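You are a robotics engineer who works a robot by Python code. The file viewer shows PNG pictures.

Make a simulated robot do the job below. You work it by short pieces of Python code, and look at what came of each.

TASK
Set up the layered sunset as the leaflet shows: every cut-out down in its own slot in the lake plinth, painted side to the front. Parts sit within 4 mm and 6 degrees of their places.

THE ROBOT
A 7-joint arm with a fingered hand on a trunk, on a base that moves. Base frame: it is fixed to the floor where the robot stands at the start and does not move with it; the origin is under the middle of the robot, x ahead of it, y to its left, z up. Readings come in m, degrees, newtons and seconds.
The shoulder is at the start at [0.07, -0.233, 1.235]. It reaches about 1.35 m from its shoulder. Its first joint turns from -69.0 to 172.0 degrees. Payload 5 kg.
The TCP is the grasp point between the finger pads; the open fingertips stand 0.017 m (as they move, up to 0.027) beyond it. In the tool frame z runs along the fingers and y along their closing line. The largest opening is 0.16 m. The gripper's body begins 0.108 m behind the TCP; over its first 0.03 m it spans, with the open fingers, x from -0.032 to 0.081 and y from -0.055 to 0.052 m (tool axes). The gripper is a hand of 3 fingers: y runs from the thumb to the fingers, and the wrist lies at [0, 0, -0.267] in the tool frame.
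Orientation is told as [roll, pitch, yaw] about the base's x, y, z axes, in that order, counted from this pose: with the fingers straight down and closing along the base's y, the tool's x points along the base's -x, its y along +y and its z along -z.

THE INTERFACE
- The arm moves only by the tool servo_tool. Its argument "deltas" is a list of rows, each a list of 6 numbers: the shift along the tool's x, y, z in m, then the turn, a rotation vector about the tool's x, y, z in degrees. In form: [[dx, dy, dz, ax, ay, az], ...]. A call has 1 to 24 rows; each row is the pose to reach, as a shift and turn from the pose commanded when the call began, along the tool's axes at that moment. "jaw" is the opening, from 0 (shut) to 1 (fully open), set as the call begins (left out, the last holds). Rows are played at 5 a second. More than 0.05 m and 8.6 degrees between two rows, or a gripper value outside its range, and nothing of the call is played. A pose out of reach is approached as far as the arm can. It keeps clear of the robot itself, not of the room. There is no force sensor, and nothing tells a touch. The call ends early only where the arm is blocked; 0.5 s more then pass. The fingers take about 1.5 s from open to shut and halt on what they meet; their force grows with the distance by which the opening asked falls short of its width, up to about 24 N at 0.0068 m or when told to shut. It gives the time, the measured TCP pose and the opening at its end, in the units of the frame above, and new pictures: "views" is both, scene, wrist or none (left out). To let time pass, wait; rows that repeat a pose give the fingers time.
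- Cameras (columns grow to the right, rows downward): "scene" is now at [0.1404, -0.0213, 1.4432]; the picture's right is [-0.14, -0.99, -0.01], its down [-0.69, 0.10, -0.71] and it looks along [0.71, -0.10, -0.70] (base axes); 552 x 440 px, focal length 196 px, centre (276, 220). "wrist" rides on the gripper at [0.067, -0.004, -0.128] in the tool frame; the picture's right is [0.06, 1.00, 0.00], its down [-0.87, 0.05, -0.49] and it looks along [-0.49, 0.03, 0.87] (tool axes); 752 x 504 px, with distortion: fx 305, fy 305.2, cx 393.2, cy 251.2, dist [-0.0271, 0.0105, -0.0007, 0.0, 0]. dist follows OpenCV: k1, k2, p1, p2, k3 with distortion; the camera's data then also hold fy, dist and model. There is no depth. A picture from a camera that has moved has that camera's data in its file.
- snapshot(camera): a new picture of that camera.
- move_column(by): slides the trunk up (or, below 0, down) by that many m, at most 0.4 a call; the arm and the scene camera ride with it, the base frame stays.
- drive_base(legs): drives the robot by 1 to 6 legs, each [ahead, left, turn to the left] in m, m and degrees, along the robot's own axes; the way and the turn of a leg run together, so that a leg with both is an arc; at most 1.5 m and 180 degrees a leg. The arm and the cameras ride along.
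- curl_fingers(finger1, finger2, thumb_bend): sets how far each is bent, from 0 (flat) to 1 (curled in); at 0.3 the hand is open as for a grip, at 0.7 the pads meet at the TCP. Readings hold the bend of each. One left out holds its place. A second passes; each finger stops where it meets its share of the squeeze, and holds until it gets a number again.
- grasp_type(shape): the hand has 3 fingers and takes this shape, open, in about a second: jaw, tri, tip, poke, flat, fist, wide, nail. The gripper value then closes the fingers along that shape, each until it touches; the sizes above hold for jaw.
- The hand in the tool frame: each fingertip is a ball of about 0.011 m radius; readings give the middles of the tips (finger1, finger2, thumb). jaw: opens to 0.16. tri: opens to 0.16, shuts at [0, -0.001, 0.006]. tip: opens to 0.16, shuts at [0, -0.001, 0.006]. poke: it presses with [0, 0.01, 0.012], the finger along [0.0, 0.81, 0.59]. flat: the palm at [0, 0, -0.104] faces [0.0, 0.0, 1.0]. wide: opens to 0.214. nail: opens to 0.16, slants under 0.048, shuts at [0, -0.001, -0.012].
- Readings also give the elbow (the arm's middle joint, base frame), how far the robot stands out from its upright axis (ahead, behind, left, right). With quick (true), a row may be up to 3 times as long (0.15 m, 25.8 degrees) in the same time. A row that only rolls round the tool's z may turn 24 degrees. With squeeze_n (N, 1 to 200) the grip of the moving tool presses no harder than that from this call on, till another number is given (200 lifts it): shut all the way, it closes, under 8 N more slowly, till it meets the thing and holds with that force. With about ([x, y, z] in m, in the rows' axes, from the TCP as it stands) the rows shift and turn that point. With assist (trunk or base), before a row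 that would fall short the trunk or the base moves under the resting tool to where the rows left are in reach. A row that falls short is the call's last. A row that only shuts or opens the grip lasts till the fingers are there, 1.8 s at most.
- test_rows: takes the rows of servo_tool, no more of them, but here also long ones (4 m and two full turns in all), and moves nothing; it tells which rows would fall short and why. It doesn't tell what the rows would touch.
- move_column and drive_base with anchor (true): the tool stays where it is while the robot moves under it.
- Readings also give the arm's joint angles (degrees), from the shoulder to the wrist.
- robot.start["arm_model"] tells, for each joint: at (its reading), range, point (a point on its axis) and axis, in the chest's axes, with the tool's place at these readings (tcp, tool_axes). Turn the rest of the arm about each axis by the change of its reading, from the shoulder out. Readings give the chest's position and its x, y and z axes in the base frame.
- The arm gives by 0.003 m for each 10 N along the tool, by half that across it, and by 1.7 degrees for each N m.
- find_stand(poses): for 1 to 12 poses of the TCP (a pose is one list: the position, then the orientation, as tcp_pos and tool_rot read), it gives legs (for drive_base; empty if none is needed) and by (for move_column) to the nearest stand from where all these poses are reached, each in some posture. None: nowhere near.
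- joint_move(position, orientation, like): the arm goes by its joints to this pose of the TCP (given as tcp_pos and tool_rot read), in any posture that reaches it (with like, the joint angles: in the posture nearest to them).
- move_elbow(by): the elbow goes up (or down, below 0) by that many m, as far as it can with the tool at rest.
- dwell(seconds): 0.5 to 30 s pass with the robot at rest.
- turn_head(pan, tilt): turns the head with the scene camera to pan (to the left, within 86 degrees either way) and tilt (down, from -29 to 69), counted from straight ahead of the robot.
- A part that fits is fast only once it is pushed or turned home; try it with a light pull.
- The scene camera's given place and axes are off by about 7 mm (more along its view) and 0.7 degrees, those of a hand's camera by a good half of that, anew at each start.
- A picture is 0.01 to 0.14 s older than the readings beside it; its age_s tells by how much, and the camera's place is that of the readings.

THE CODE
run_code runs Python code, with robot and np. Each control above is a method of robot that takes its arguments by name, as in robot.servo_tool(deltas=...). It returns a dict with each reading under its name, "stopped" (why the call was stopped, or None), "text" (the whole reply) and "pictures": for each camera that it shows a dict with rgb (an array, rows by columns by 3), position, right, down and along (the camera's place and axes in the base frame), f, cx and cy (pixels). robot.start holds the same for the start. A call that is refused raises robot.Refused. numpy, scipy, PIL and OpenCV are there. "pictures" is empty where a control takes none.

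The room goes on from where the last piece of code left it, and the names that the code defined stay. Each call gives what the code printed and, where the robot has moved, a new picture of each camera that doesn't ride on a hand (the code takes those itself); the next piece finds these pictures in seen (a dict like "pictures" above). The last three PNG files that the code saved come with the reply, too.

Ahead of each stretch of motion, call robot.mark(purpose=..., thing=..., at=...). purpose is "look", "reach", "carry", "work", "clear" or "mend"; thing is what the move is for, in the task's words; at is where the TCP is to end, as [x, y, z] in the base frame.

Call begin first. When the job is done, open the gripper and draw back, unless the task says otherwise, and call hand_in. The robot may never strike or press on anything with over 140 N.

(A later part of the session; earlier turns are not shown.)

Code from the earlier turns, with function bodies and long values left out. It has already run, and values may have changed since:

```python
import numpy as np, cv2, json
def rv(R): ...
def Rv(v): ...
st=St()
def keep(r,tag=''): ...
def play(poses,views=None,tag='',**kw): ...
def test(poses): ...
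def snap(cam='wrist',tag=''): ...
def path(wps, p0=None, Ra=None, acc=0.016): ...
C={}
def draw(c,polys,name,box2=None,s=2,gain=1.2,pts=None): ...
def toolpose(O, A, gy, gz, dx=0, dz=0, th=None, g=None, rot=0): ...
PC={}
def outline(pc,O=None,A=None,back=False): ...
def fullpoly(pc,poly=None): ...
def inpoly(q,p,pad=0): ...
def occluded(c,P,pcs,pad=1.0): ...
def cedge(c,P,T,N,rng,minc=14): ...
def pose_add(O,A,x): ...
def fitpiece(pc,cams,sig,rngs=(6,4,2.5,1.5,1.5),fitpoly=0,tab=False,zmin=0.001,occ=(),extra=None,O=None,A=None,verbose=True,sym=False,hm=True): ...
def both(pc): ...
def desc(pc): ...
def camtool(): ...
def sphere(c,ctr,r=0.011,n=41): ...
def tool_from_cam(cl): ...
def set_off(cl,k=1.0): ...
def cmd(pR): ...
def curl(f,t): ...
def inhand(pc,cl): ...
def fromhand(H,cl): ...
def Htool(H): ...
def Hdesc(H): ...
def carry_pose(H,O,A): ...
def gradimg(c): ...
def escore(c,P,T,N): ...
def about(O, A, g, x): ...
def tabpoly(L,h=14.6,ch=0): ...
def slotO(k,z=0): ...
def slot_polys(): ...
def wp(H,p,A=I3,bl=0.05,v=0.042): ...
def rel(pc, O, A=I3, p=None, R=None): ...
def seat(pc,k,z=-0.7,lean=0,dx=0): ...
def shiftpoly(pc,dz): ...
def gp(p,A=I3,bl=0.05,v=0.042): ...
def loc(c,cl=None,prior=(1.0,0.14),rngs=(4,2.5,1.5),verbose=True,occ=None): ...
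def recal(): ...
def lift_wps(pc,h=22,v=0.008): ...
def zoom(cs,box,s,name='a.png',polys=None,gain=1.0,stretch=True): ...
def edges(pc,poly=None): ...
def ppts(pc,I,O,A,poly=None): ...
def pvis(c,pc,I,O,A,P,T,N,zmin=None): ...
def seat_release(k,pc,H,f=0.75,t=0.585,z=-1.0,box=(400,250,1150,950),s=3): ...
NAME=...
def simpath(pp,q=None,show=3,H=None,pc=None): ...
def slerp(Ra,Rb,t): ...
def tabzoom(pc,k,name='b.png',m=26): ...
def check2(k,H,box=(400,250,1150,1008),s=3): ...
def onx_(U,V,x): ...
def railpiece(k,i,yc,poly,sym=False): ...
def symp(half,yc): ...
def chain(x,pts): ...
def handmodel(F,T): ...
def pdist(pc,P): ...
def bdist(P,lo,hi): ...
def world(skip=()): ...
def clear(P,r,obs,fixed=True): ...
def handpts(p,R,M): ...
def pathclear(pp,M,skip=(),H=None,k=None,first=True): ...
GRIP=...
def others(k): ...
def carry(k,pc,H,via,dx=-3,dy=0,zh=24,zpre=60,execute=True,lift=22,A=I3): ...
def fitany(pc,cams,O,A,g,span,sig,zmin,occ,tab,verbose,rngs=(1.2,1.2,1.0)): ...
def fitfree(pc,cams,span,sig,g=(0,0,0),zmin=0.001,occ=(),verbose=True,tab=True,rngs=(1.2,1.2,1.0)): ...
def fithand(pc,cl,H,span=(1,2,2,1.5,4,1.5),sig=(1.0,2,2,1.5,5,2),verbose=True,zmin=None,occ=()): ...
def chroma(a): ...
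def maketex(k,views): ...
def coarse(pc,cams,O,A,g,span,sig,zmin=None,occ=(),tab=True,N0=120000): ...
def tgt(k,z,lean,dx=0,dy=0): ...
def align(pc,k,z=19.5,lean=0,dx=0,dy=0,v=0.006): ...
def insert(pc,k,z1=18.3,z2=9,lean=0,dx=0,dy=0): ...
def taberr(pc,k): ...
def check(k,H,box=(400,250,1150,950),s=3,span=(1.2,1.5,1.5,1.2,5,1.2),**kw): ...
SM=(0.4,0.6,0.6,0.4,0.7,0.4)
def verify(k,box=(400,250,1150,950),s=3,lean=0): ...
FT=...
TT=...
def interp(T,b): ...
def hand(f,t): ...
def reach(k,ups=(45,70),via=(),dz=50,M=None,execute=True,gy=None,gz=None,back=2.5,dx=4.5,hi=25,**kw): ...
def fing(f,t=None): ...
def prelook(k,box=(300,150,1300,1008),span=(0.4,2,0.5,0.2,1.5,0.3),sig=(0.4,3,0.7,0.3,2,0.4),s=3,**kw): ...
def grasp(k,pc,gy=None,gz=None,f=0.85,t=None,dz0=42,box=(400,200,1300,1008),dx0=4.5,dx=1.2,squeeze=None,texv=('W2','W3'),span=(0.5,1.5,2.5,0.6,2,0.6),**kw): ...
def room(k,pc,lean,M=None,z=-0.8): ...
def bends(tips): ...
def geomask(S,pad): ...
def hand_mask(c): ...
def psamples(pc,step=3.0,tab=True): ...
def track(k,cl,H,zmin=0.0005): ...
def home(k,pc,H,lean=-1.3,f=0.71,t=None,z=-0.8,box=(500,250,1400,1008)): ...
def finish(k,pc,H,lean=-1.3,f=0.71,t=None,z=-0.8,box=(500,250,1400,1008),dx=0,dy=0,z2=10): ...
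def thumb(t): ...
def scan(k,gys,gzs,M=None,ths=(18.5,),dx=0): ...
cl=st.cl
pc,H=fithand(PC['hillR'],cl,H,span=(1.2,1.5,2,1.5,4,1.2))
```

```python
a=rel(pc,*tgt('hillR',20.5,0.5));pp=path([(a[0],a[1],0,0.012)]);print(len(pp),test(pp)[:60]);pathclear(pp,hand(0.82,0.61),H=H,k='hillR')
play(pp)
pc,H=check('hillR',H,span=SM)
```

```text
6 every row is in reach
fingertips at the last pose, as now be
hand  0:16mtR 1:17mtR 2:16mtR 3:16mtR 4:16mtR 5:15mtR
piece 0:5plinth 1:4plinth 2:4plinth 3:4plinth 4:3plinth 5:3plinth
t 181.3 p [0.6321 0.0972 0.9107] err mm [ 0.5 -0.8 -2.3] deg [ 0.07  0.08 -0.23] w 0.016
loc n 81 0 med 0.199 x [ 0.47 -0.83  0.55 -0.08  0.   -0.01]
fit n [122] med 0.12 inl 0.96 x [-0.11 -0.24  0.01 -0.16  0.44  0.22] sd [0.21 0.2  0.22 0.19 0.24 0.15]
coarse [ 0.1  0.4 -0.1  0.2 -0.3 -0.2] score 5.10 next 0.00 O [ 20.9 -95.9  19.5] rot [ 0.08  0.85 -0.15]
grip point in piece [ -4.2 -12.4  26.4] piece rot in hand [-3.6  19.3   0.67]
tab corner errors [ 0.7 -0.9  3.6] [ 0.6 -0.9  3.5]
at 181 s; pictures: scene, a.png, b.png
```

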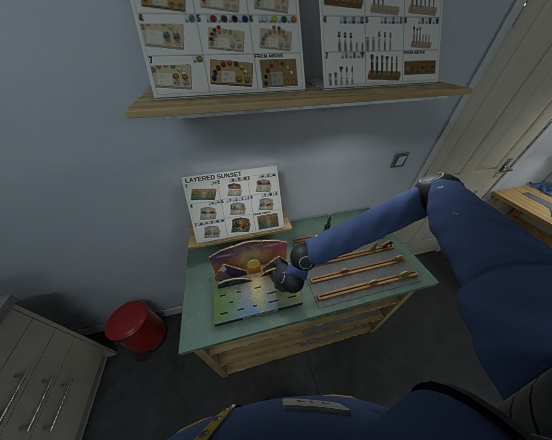

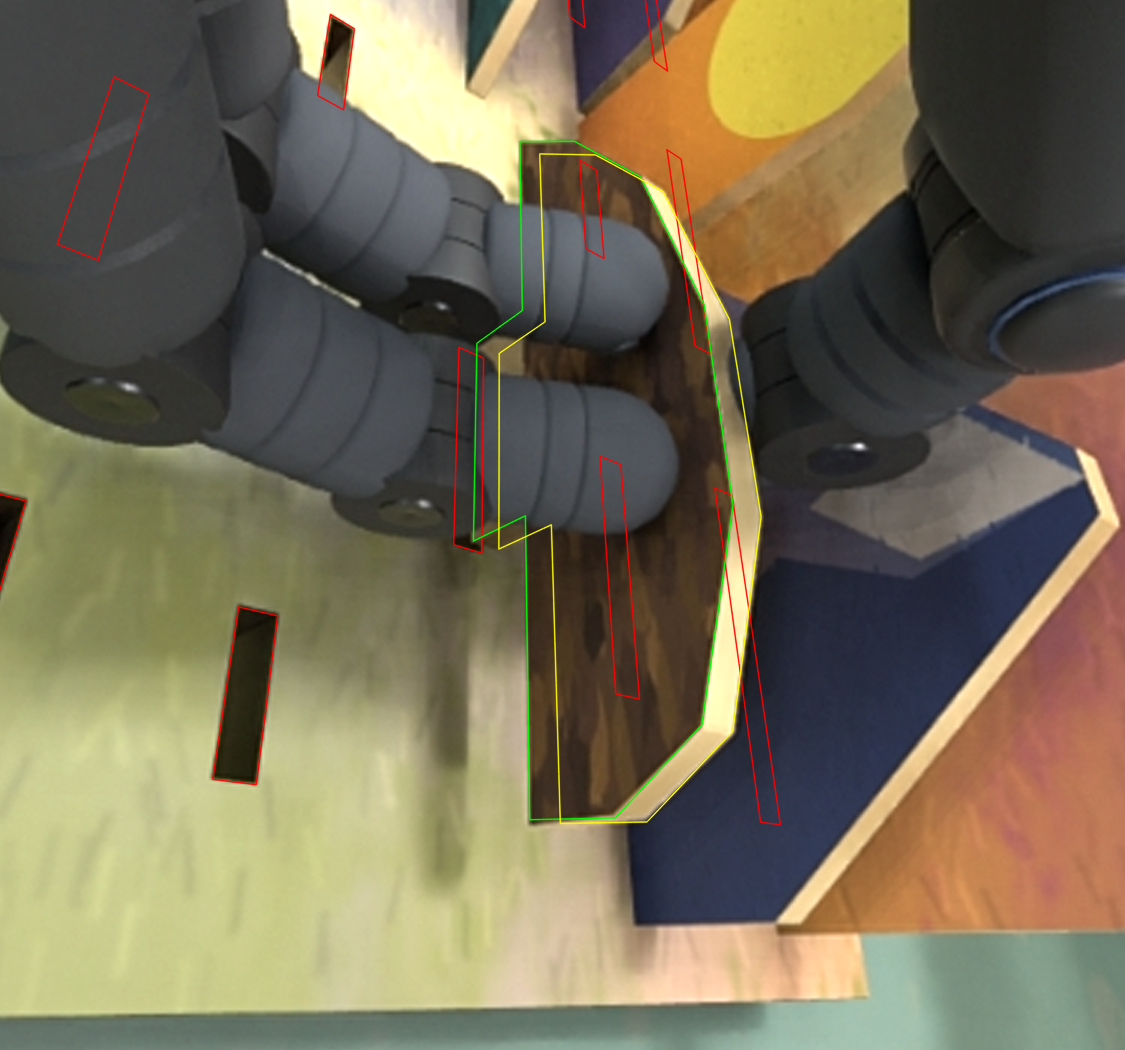

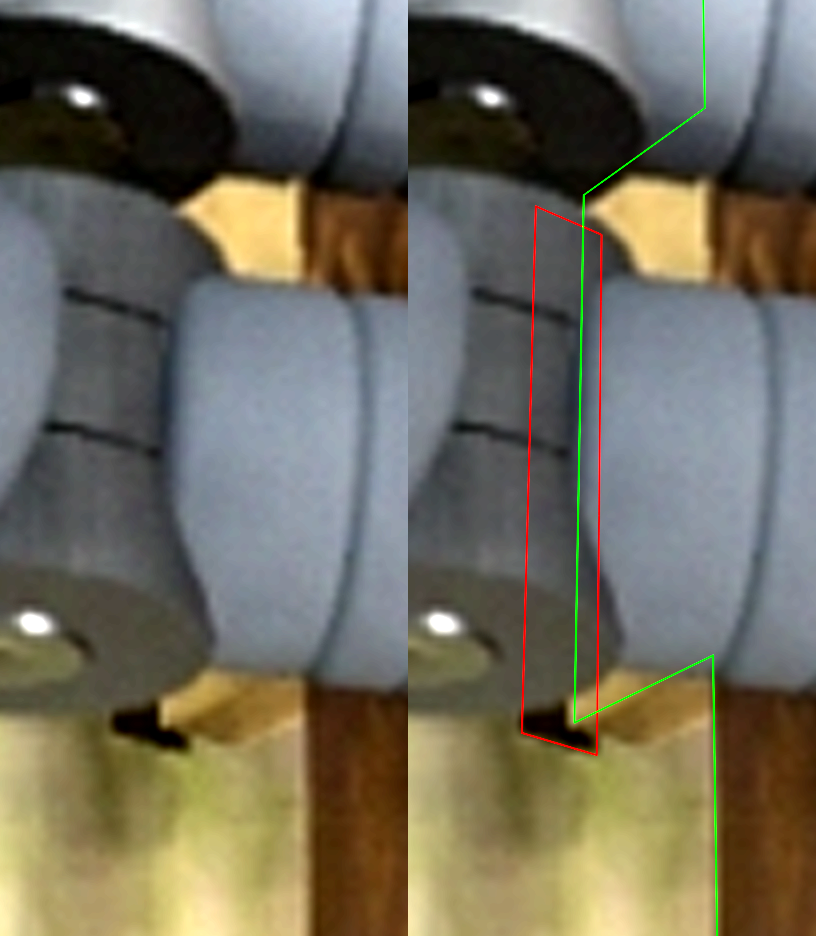

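```python
pc,H=finish('hillR',pc,H,lean=0.5,f=0.795,t=0.575,z=0.0)
```

```text
t 182.5 p [0.6291 0.0994 0.9011] err mm [-1.6  0.6 -2.3] deg [ 0.27 -0.11  0.18] w 0.016
loc n 79 0 med 0.18 x [-0.49  0.52  0.32 -0.08 -0.08 -0.1 ]
fit n [118] med 0.12 inl 0.94 x [-0.17 -0.45  0.19 -0.23  0.29 -0.19] sd [0.17 0.18 0.19 0.15 0.21 0.12]
coarse [ 0.3  0.2 -0.1  0.1 -1.1 -0. ] score 5.16 next 0.00 O [ 19.9 -93.7  11.2] rot [ 0.23 -0.93  0.01]
grip point in piece [ -4.5 -12.4  26.5] piece rot in hand [-3.63 18.14  0.42] rel slot [-0.1  1.3 11.2] [ 0.23 -0.93  0.01]
t 183.7 p [0.6308 0.0991 0.8912] err mm [-0.3  0.8 -1.5] deg [ 0.01 -0.16  0.07] w 0.0159
bend [0.79, 0.79, 0.42] tips [[0.0148, -0.0076, -0.0093], [-0.0157, -0.0067, -0.0079], [0.0004, -0.0416, 0.0047]] w 0.0246 
loc n 74 0 med 0.16 x [-0.73  0.14  0.79 -0.01 -0.15  0.09]
fit n [90] med 0.12 inl 0.94 x [ 0.16  0.15  0.1  -0.25 -0.19  0.28] sd [0.33 0.24 0.22 0.18 0.42 0.15]
coarse [-0.1  0.4 -0.4  0.1 -0.7 -0.4] score 5.27 next 0.00 O [ 20.  -94.4   0.1] rot [-0.11 -1.29 -0.16]
rel slot [0.  0.6 0.1]
room (np.float64(3.456639283705382), 'plinth')
at 185 s; pictures: scene, a.png
```

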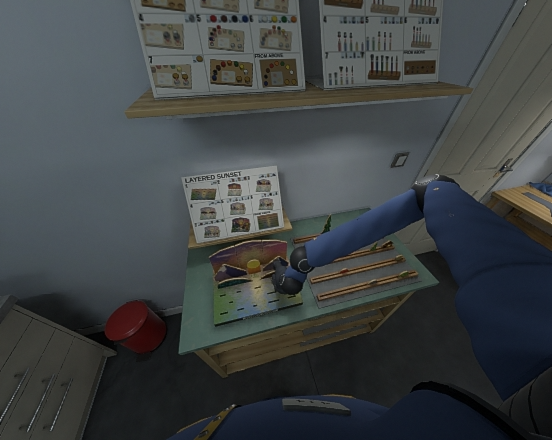

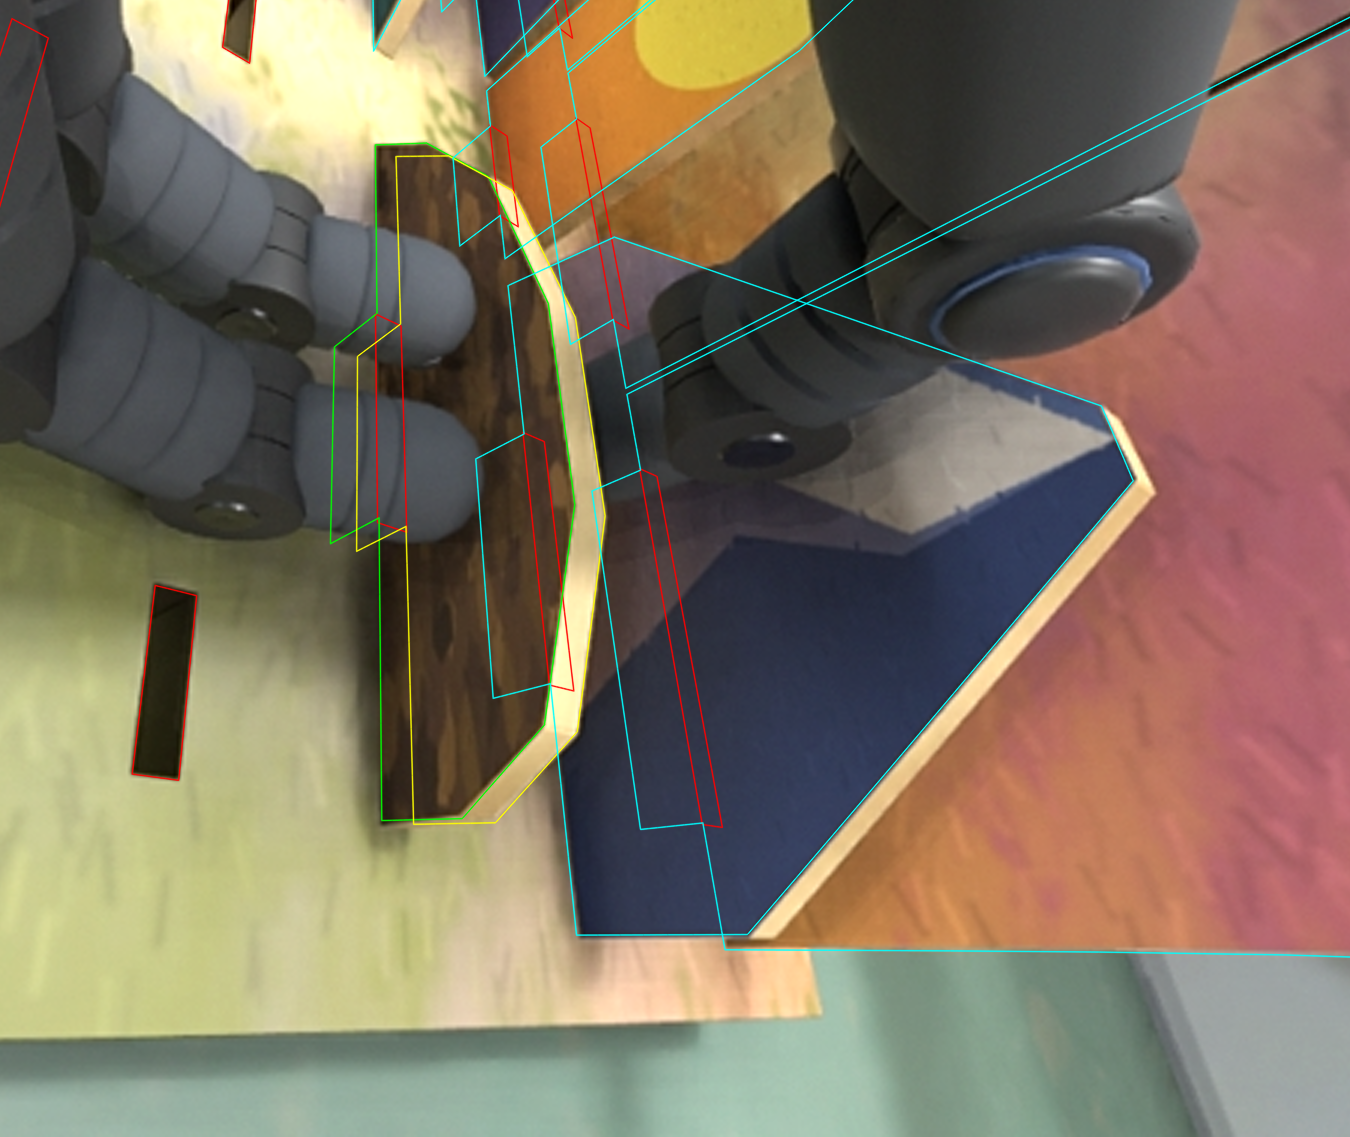

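```python
for k in ('birch','firT','firM','firS','boat','cabin','maple','bushG','rock','reed','fence','bushR'):
    pc_=PC[k];print(k,np.round(np.array(pc_['poly']),0).astype(int).tolist(),np.round(pc_['O']*1000,1),np.round(rv(pc_['A']),1),pc_['L'])
print(st.last['fingertips'],st.last['bend'],st.last['joint angles'])
print(TT,FT)
```

```text
birch [[15, 0], [6, 11], [5, 54], [17, 61], [30, 83], [29, 113], [17, 138], [5, 151], [-5, 151], [-17, 138], [-29, 113], [-30, 83], [-17, 61], [-5, 54], [-6, 11], [-15, 0]] [ 127.1 -468.5   -3.4] [-0.  -1.2  0.3] 24
firT [[15, 0], [29, 15], [16, 60], [23, 64], [9, 107], [15, 111], [2, 158], [-2, 158], [-15, 111], [-9, 107], [-23, 64], [-16, 60], [-29, 15], [-15, 0]] [ 211.8 -446.3   -3.4] [ 0.  -1.5  0.2] 24
firM [[13, 0], [26, 11], [12, 43], [19, 46], [7, 76], [13, 78], [1, 112], [-1, 112], [-13, 78], [-7, 76], [-19, 46], [-12, 43], [-26, 11], [-13, 0]] [ 128.6 -737.3   -3.4] [ 0.  -0.1  0. ] 20
firS [[11, 0], [21, 9], [10, 28], [16, 31], [6, 50], [11, 52], [0, 77], [0, 77], [-11, 52], [-6, 50], [-16, 31], [-10, 28], [-21, 9], [-11, 0]] [  43.2 -644.9   -3.4] [ 0.  -0.3  0.5] 16
boat [[22, 0], [28, 10], [21, 10], [2, 62], [-2, 62], [-21, 10], [-28, 10], [-22, 0]] [  95. -365.   -3.] [ 0.  0. 75.] 28
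cabin [[30, 0], [30, 30], [38, 30], [3, 57], [-3, 57], [-38, 30], [-30, 30], [-30, 0]] [  43.8 -730.    -3.4] [0.  0.  0.3] 40
maple [[14, 0], [6, 8], [5, 32], [20, 40], [27, 54], [23, 73], [5, 91], [-5, 91], [-23, 73], [-27, 54], [-20, 40], [-5, 32], [-6, 8], [-14, 0]] [ 176. -579.  -16.] [ 64.1 -72.5  64.1] 20
bushG [[23, 0], [28, 15], [20, 29], [7, 38], [-7, 38], [-20, 29], [-28, 15], [-23, 0]] [-126.2 -697.4   -3.4] [0.  0.  0.3] 32
rock [[23, 0], [22, 12], [15, 22], [5, 27], [-5, 27], [-15, 22], [-22, 12], [-23, 0]] [-127.1 -527.9   -3.4] [0.  0.  0.3] 28
reed [[12, 0], [18, 32], [8, 40], [-8, 40], [-18, 32], [-12, 0]] [ -41.1 -734.    -3.4] [0.  0.  0.3] 15
fence [[35, 0], [35, 28], [-35, 28], [-35, 0]] [ 172. -485.   -3.] [  0.   0. -11.] 48
bushR [[22, 0], [26, 13], [18, 26], [6, 34], [-6, 34], [-18, 26], [-26, 13], [-22, 0]] [ -42.7 -427.6   -3.4] [-0.  -0.3  0.5] 36
[[0.0148, -0.0076, -0.0093], [-0.0157, -0.0067, -0.0079], [0.0004, -0.0416, 0.0047]] [0.79, 0.79, 0.42] [76.6, 34.3, -122.5, 121.8, -36.7, -63.0, -29.7]
{0.55: [(-41.5, 5.4), (-50.3, -19.5), (-67.2, -58.7)], 0.62: [(-28.3, 5.4), (-39.1, -18.3), (-60.3, -55.4)], 0.7: [(-12, 5.2), (-26.5, -17), (-52.5, -52)], 0.3: [(-92.2, 5), (-88, -22), (-71, -60)]} {0.62: [(27.2, 5.6), (45.3, -13.8), (57.3, -55.9)], 0.7: [(11, 6), (32, -11.5), (50, -52.5)], 0.75: [(0, -1), (23.7, -13), (45.8, -52)], 0.79: [(-7.5, -8), (18.5, -17.1), (43.6, -52.5)], 0.81: [(-11.5, -11.5), (14, -18.4), (42.6, -52.3)], 0.3: [(90.3, 6), (83, -20), (66, -60)]}
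at 185 s; pictures: none, as the robot has not moved
```

```python
HOPEN=hand(0.79,0.55)
GRIP['birch']=(0,102)
pp=reach('birch',ups=(36,60),via=[(10,-230,165,0.5),(90,-400,215,0.9)],back=-1.5,dx=-6,dz=72,hi=18,execute=False)
for dz in (72,50,25,0):
    a=toolpose(PC['birch']['O'],PC['birch']['A'],0,102,dz=dz,dx=-6);print(dz,clear(*handpts(*a,HOPEN),{'m':PC['birch']},False),clear(*handpts(*a,HOPEN),world(('birch',))))
```

```text
hand  0:2hillR 1:3hillR 2:6hillR 3:12mtR 4:20mtR 14:17birch
15 every row is in reach
fingertips at the last pose, as now bent (base frame): [[0.771, -0.264, 1.049], [0.767, -0.235, 1.048], [0.806, -0.246, 1.047]]
72 (np.float64(16.554589710608305), 'm') (np.float64(56.908084255789916), 'firT')
50 (np.float64(5.98449063379347), 'm') (np.float64(54.5189466053083), 'firT')
25 (np.float64(4.010396039045531), 'm') (np.float64(52.54979212967602), 'firT')
0 (np.float64(4.0103960390454425), 'm') (np.float64(49.399466000774666), 'firT')
at 185 s; pictures: scene
```

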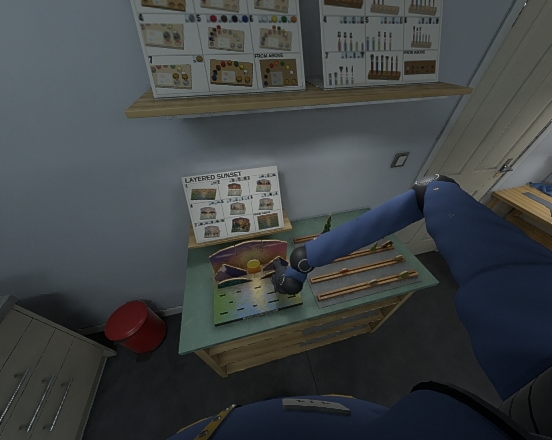

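```python
pp=reach('birch',ups=(36,60),via=[(10,-230,165,0.5),(90,-400,215,0.9)],back=-1.5,dx=-5.5,dz=70,hi=18)
pc=prelook('birch',span=(0.4,2,0.5,0.3,2,0.5))
```

```text
hand  0:2hillR 1:3hillR 2:6hillR 3:12mtR 4:21mtR 14:15birch
15 
t 188.9 p [ 0.7651 -0.2513  1.0358] err mm [-1.   0.2 -0.9] deg [-0.07 -0.    0.02] w 0.0246
loc n 0 313 med 0.104 x [ 0.15  0.72  0.08 -0.04  0.06  0.12]
fit n [107] med 0.16 inl 0.91 x [ 0.12 -0.2  -0.1  -0.02 -0.08 -0.06] sd [0.19 0.22 0.5  0.14 0.12 0.27]
coarse [ 0.1  0.2  0.2 -0.   1.   0.1] score 3.79 next 0.00 O [ 127.2 -468.3   -3.2] rot [-0.01 -0.22  0.39]
at 189 s; pictures: scene, a.png
```

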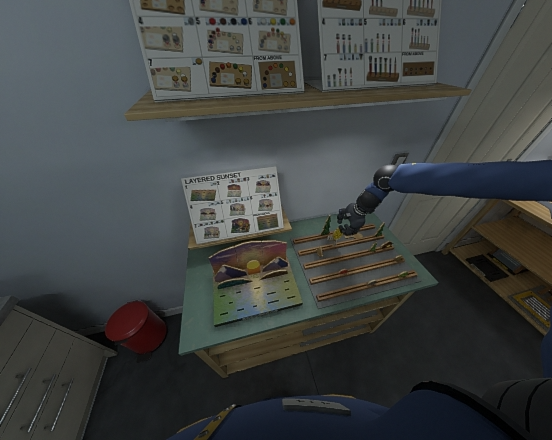

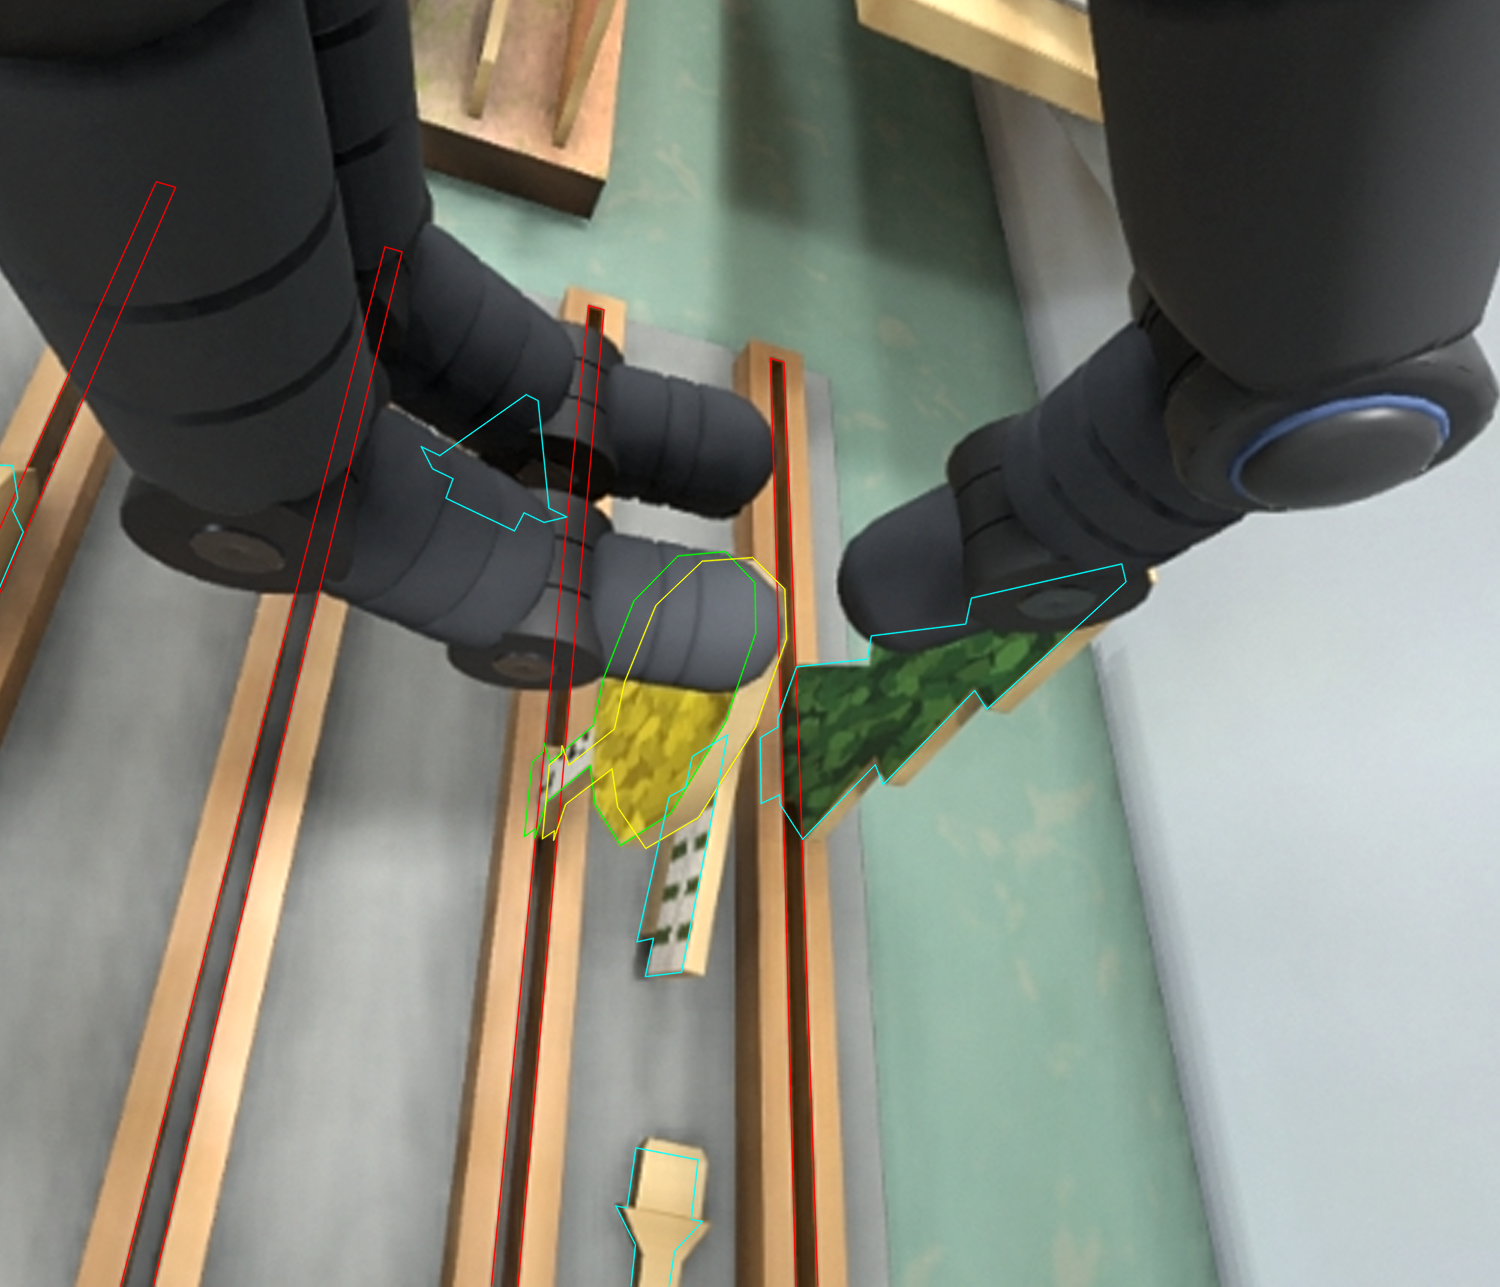

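```python
PC['birch'].update(O=pc['O'],A=pc['A'])
pc,H=grasp('birch',pc,f=0.85,t=0.62,dz0=58,dx0=-5.3,dx=-1.0,span=(0.8,1.5,2,0.8,3,1.5))
```

```text
offset mm [0.2 0.  1.3] deg [ 0.04 -0.06 -0.01]
t 190.6 p [ 0.7747 -0.2495  0.9665] err mm [ 0.7  0.9 -2.1] deg [ 0.21 -0.1  -0.08] w 0.0246
bend [0.84, 0.83, 0.4] tips [[0.0149, -0.0133, -0.0174], [-0.0149, -0.0137, -0.0171], [0.0002, -0.0323, 0.0046]] w 0.0185 
loc n 0 216 med 0.151 x [-0.04 -1.03  1.08  0.08  0.07  0.07]
fit n [110] med 0.16 inl 0.88 x [-0.48 -0.29  0.09 -0.13  0.2   0.28] sd [0.21 0.24 0.28 0.2  0.17 0.27]
coarse [ 0.5  0.6 -1.9  0.   2.1 -0.5] score 4.21 next 0.00 O [ 127.4 -467.8   -4. ] rot [-0.02  2.13  0.13]
grip point in piece [ -4.2   1.6 102.4] piece rot in hand [-0.22  2.75 -0.11]
at 192 s; pictures: scene, a.png
```

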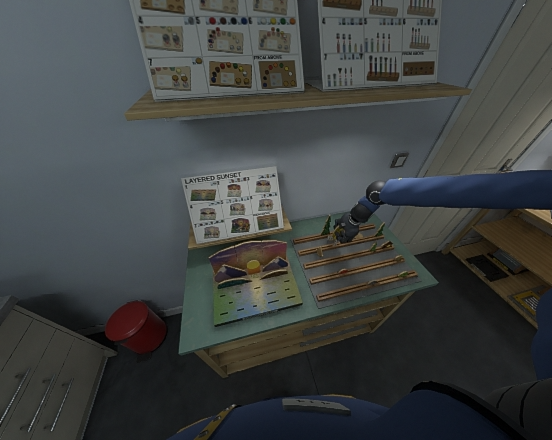

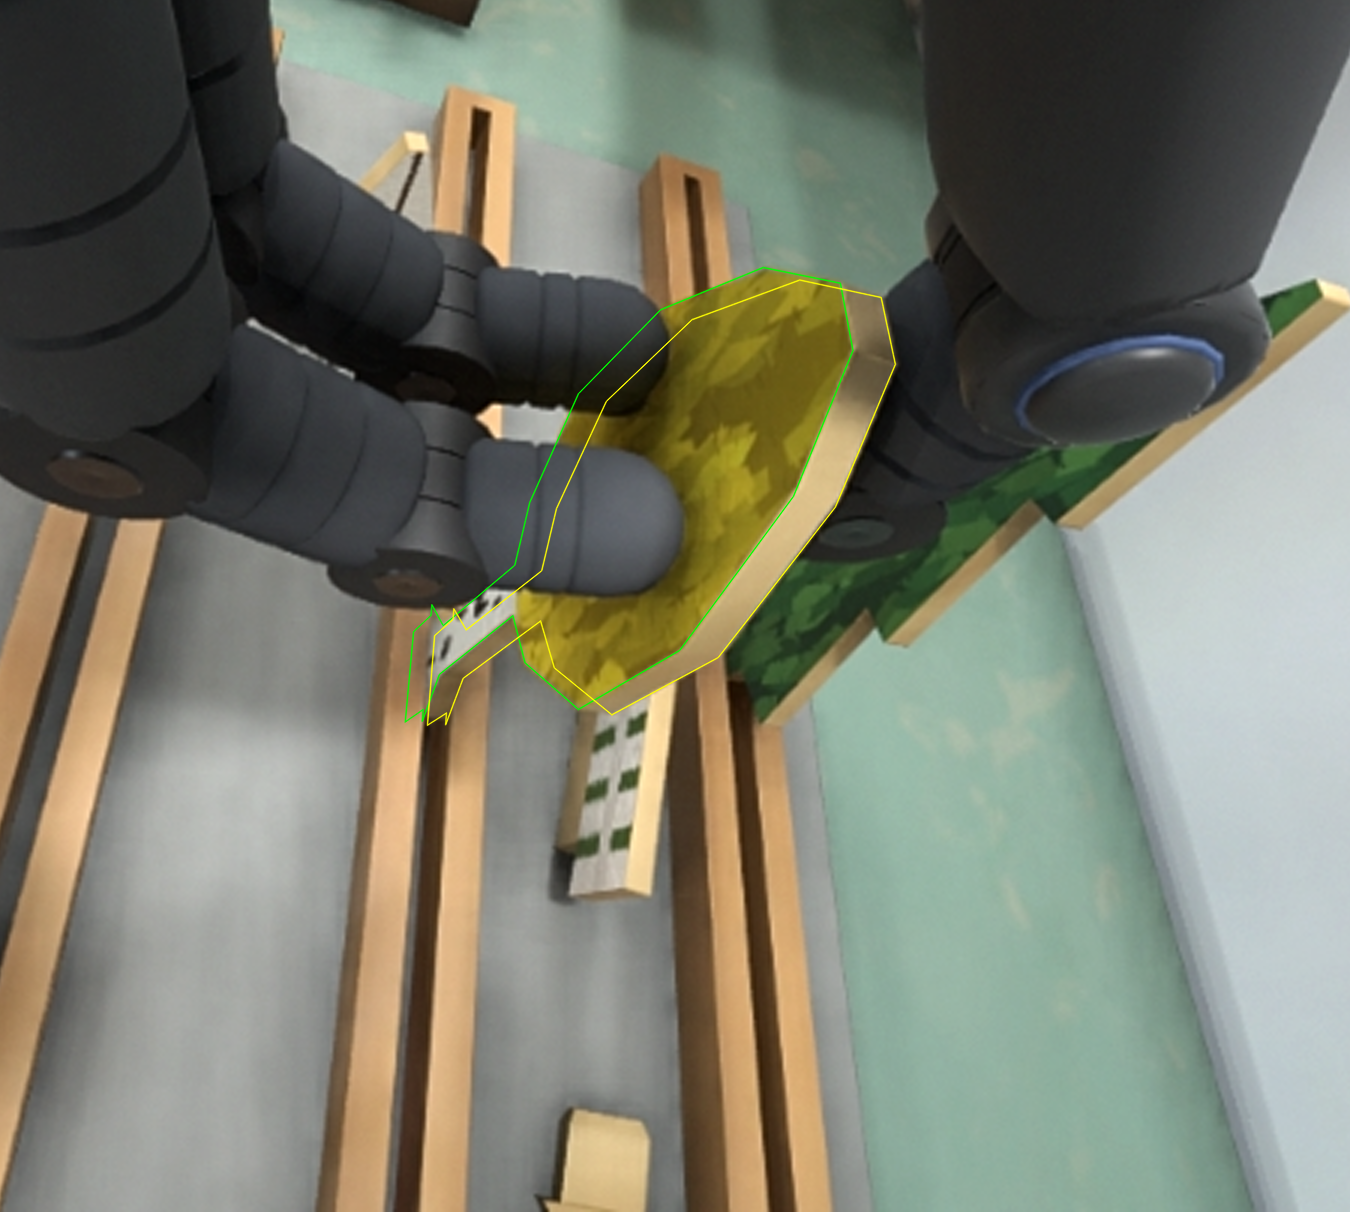

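```python
fing(0.88,0.645)
c=snap();cl=loc(c,occ=others('birch')+[pc]);st.cl=cl
pc=fitfree(dict(pc,k='birch'),[cl],(0.8,1.5,2,0.8,3,1.5),(0.7,2,3,1,3,1),occ=others('birch'));H=inhand(pc,cl);print(Hdesc(H))
draw(cl,both(pc),'a.png',(400,200,1300,1008),s=3)
pp=carry('birch',pc,H,via=[(105,-465,75,0.2),(5,-330,85,0.7)],lift=24,dx=2,dy=0,zpre=55,A=Rv([0,-2,0]),execute=False)
```

```text
bend [0.87, 0.86, 0.4] tips [[0.015, -0.0172, -0.0253], [-0.0152, -0.0157, -0.0241], [0.0, -0.0437, 0.0026]] w 0.0273 
loc n 0 217 med 0.166 x [-0.03  0.58  0.94  0.07  0.04  0.03]
fit n [108] med 0.16 inl 0.91 x [-0.3   0.08  0.47  0.23  0.    0.06] sd [0.18 0.2  0.24 0.16 0.14 0.25]
coarse [ 0.5 -0.5 -0.5 -0.4  0.8 -0.1] score 4.35 next 0.00 O [ 127.6 -468.    -3.8] rot [-0.05  2.84  0.05]
grip point in piece [ -6.1   1.4 101.5] piece rot in hand [-0.3   3.22 -0.22]
hand  
piece 0:-3rail2 1:-3rail2 2:-3rail2 3:6rail2 4:21rail2 15:16plinth 16:5plinth
17
every row is in reach
fingertips at the last pose, as now bent (base frame): [[0.596, 0.039, 1.021], [0.592, 0.069, 1.02], [0.63, 0.058, 1.006]]
at 193 s; pictures: scene, a.png
```

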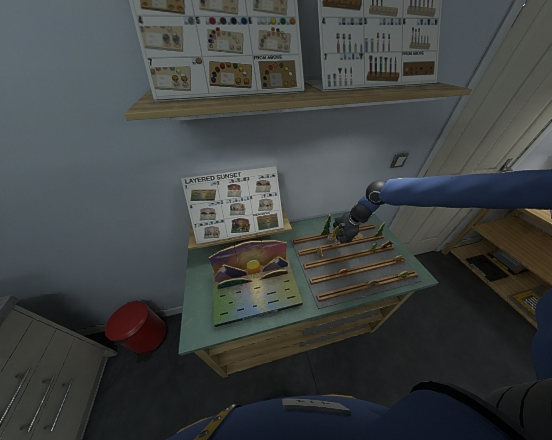

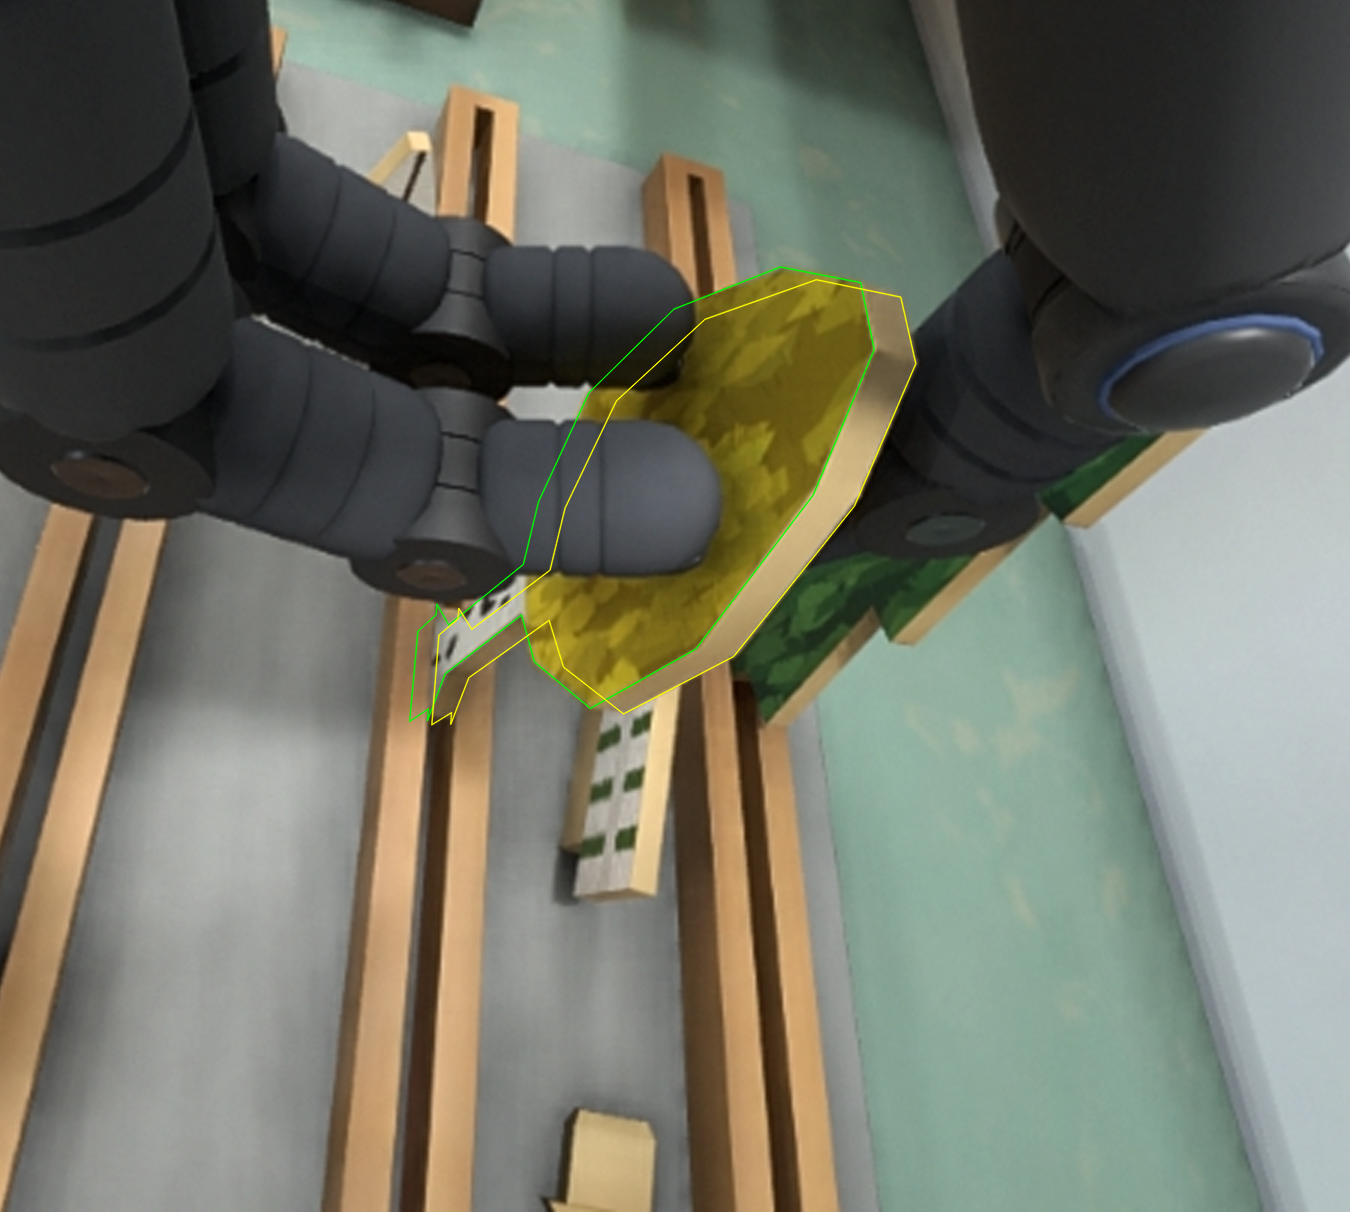

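```python
robot.mark(purpose='mend',thing=NAME['birch'],at=[float(x) for x in st.p])
set_off(st.cl,0.85)
q0=dict(PC['birch']);a=cmd(toolpose(q0['O'],q0['A'],0,102,dx=2.0))
print(np.round((a[0]-st.p)*1000,1))
play([(a[0],a[1])]*2,jaw=0.25)
print(st.last['bend'],st.last['fingertips'])
c=snap();cl=loc(c,occ=others('birch')+[q0]);st.cl=cl
pc=fitfree(dict(q0,k='birch'),[cl],(0.4,1.5,0.7,0.4,3,0.6),(0.4,2,0.7,0.5,3,0.6),occ=others('birch'));print(Hdesc(inhand(pc,cl)))
draw(cl,both(pc),'a.png',(400,200,1300,1008),s=3)
```

```text
offset mm [-0.3 -1.6  1.9] deg [-0.2   0.06  0.1 ]
[ 2.5 -1.3  0.7]
t 194.0 p [ 0.7762 -0.2493  0.9688] err mm [-0.3  2.4 -0.5] deg [ 0.05 -0.17 -0.19] w 0.0691
[0.6, 0.6, 0.45] [[0.0147, 0.03, 0.0062], [-0.0147, 0.0304, 0.0055], [0.0009, -0.0663, 0.0053]]
loc n 0 274 med 0.151 x [ 0.12  1.26  0.12 -0.    0.08  0.07]
fit n [136] med 0.15 inl 0.92 x [ 0.07 -0.12 -0.07 -0.11  0.03  0.35] sd [0.14 0.18 0.22 0.14 0.12 0.15]
coarse [ 0.2  0.7 -0.4  0.   2.9 -0.5] score 4.26 next 0.00 O [ 127.5 -467.7   -3.8] rot [-0.12  2.9   0.17]
grip point in piece [ -4.5  -0.2 102.9] piece rot in hand [ 0.08  3.07 -0.09]
at 195 s; pictures: scene, a.png
```

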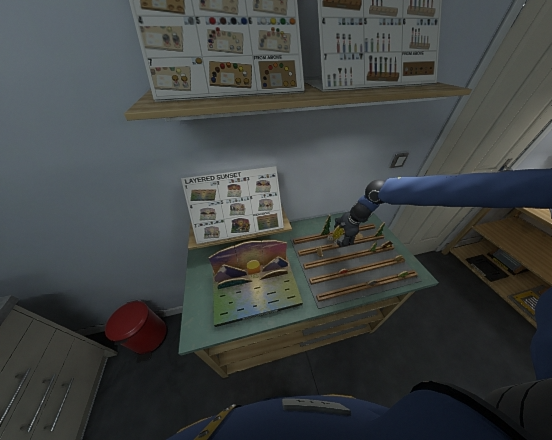

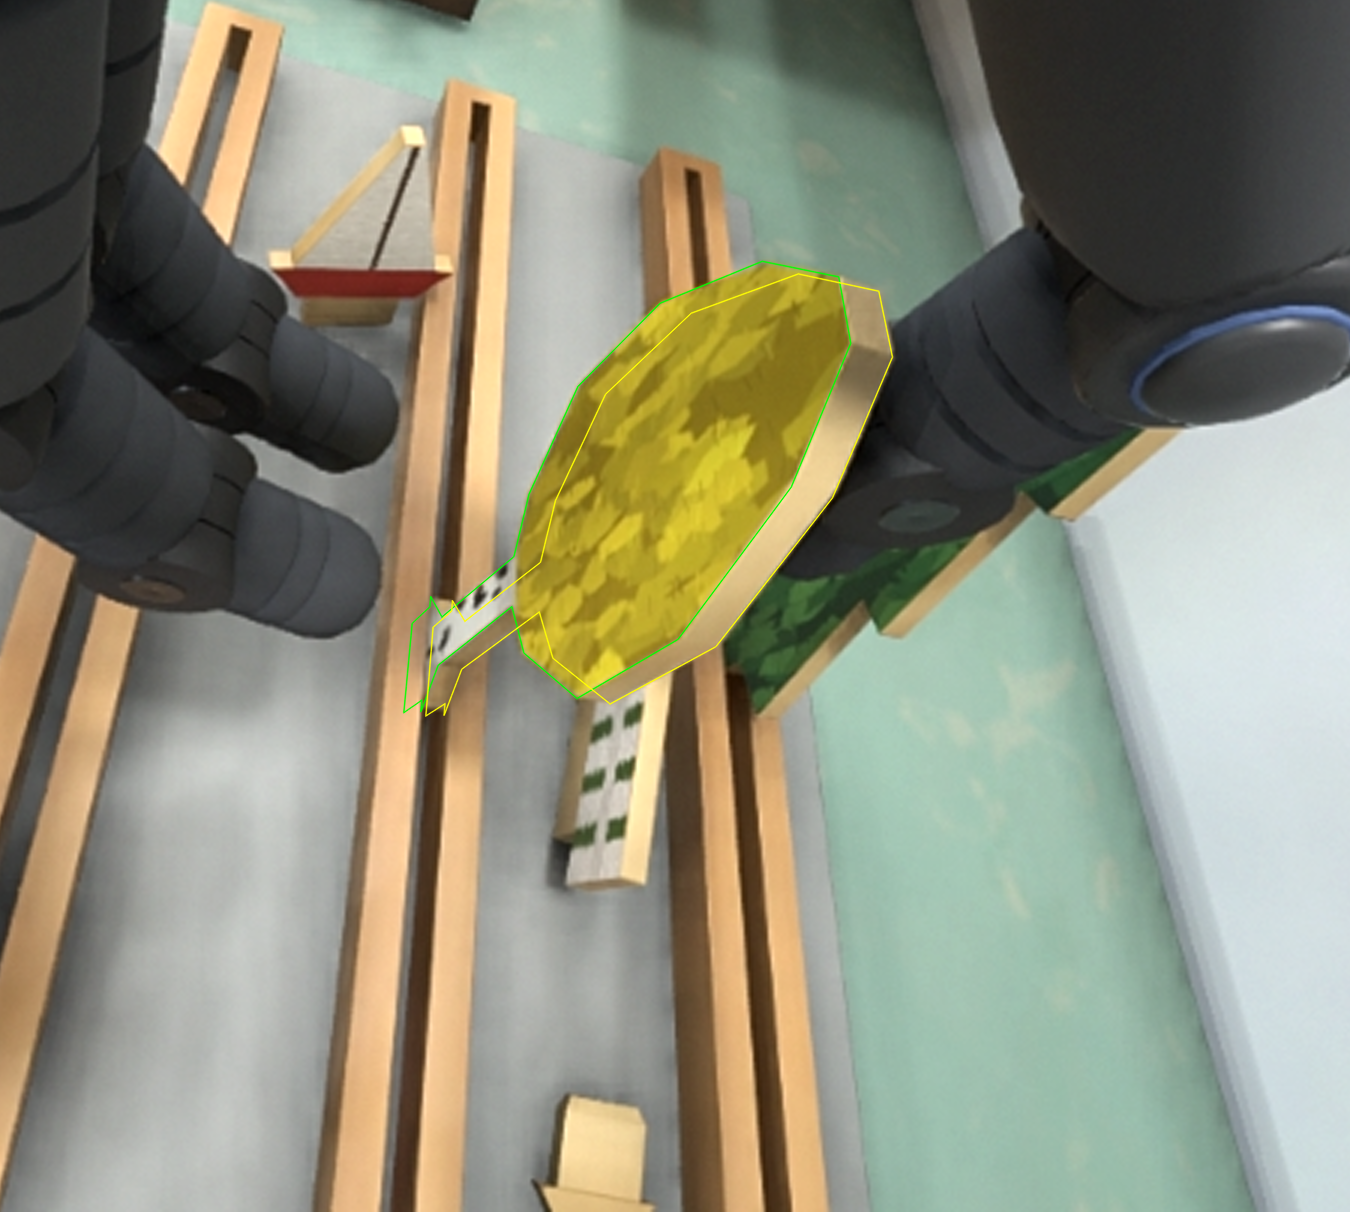

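```python
r=robot.snapshot(camera='wrist');print({k:r[k] for k in r if k not in('pictures','text')})
c=keep(r,'')['wrist'];cl=loc(c,occ=others('birch')+[pc]);st.cl=cl
pc=fitfree(dict(pc,k='birch'),[cl],(0.4,1.5,0.7,0.4,3,0.6),(0.4,2,0.7,0.5,3,0.6),occ=others('birch'));print(Hdesc(inhand(pc,cl)))
draw(cl,both(pc),'a.png',(400,200,1300,1008),s=2)
```

```text
{'stopped': None, 'taken': ''}
loc n 0 279 med 0.152 x [ 0.18  1.17  0.13 -0.01  0.07  0.08]
fit n [139] med 0.15 inl 0.87 x [-0.27 -0.02  0.01 -0.03  0.15  0.29] sd [0.15 0.2  0.25 0.15 0.12 0.15]
coarse [ 0.2  0.1 -0.1  0.  -1.  -0.3] score 4.71 next 0.00 O [ 127.4 -467.8   -4. ] rot [-0.15  2.05  0.2 ]
grip point in piece [ -2.9  -0.3 103.1] piece rot in hand [ 0.04  2.22 -0.05]
at 195 s; pictures: a.png
```

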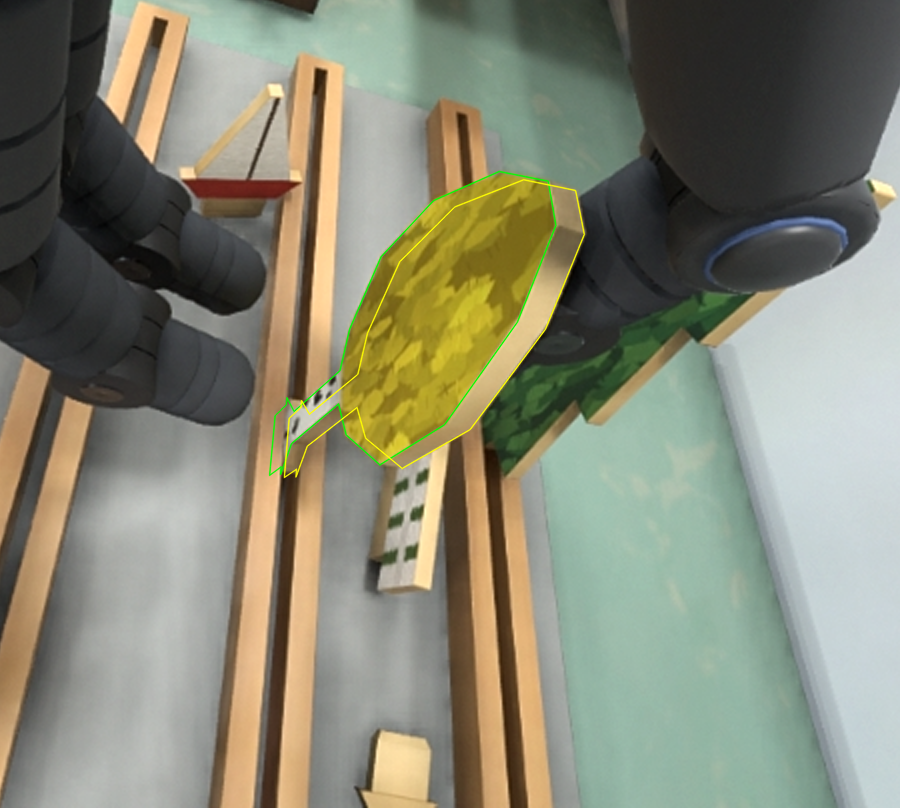

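```python
def regrab(k,pc,f=0.85,t=0.62,span=(0.8,1.5,2,0.8,3,1.5),box=(400,200,1300,1008),**kw):
    fing(f,t)
    c=snap();cl=loc(c,occ=others(k)+[pc]);st.cl=cl
    q=fitfree(dict(pc,k=k),[cl],span,(0.7,2,3,1,3,1),occ=others(k),**kw);H=inhand(q,cl);print(Hdesc(H));draw(cl,both(q),'a.png',box,s=3);return q,H
maketex('birch',[st.pre,(st.cl,pc),(C['W2'],PC['birch']),(C['W3'],PC['birch'])])
pc,H=regrab('birch',pc)
pp=carry('birch',pc,H,via=[(105,-465,75,0.2),(5,-330,85,0.7)],lift=24,dx=2,dy=0,zpre=55,A=Rv([0,-1,0]),execute=False)
```

```text
bend [0.82, 0.82, 0.61] tips [[0.0146, -0.0133, -0.0138], [-0.0151, -0.0133, -0.014], [0.0, -0.033, 0.0057]] w 0.0174 
loc n 0 223 med 0.154 x [ 0.37  1.16  0.1  -0.01  0.06  0.07]
fit n [101] med 0.15 inl 0.88 x [-0.12  0.46  0.32  0.37 -0.03  0.13] sd [0.22 0.26 0.28 0.21 0.17 0.23]
coarse [ 0.2 -0.5  0.4 -0.4  0.3 -0.2] score 4.78 next 0.00 O [ 127.8 -467.6   -3. ] rot [-0.01  2.19  0.17]
grip point in piece [ -3.8  -0.3 101.9] piece rot in hand [ 0.17  2.33 -0.08]
hand  
piece 0:-3rail2 1:-3rail2 2:-3rail2 3:6rail2 4:21rail2 15:16plinth 16:5plinth
17
every row is in reach
fingertips at the last pose, as now bent (base frame): [[0.601, 0.038, 1.01], [0.598, 0.068, 1.01], [0.625, 0.055, 0.999]]
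at 196 s; pictures: scene, a.png
```

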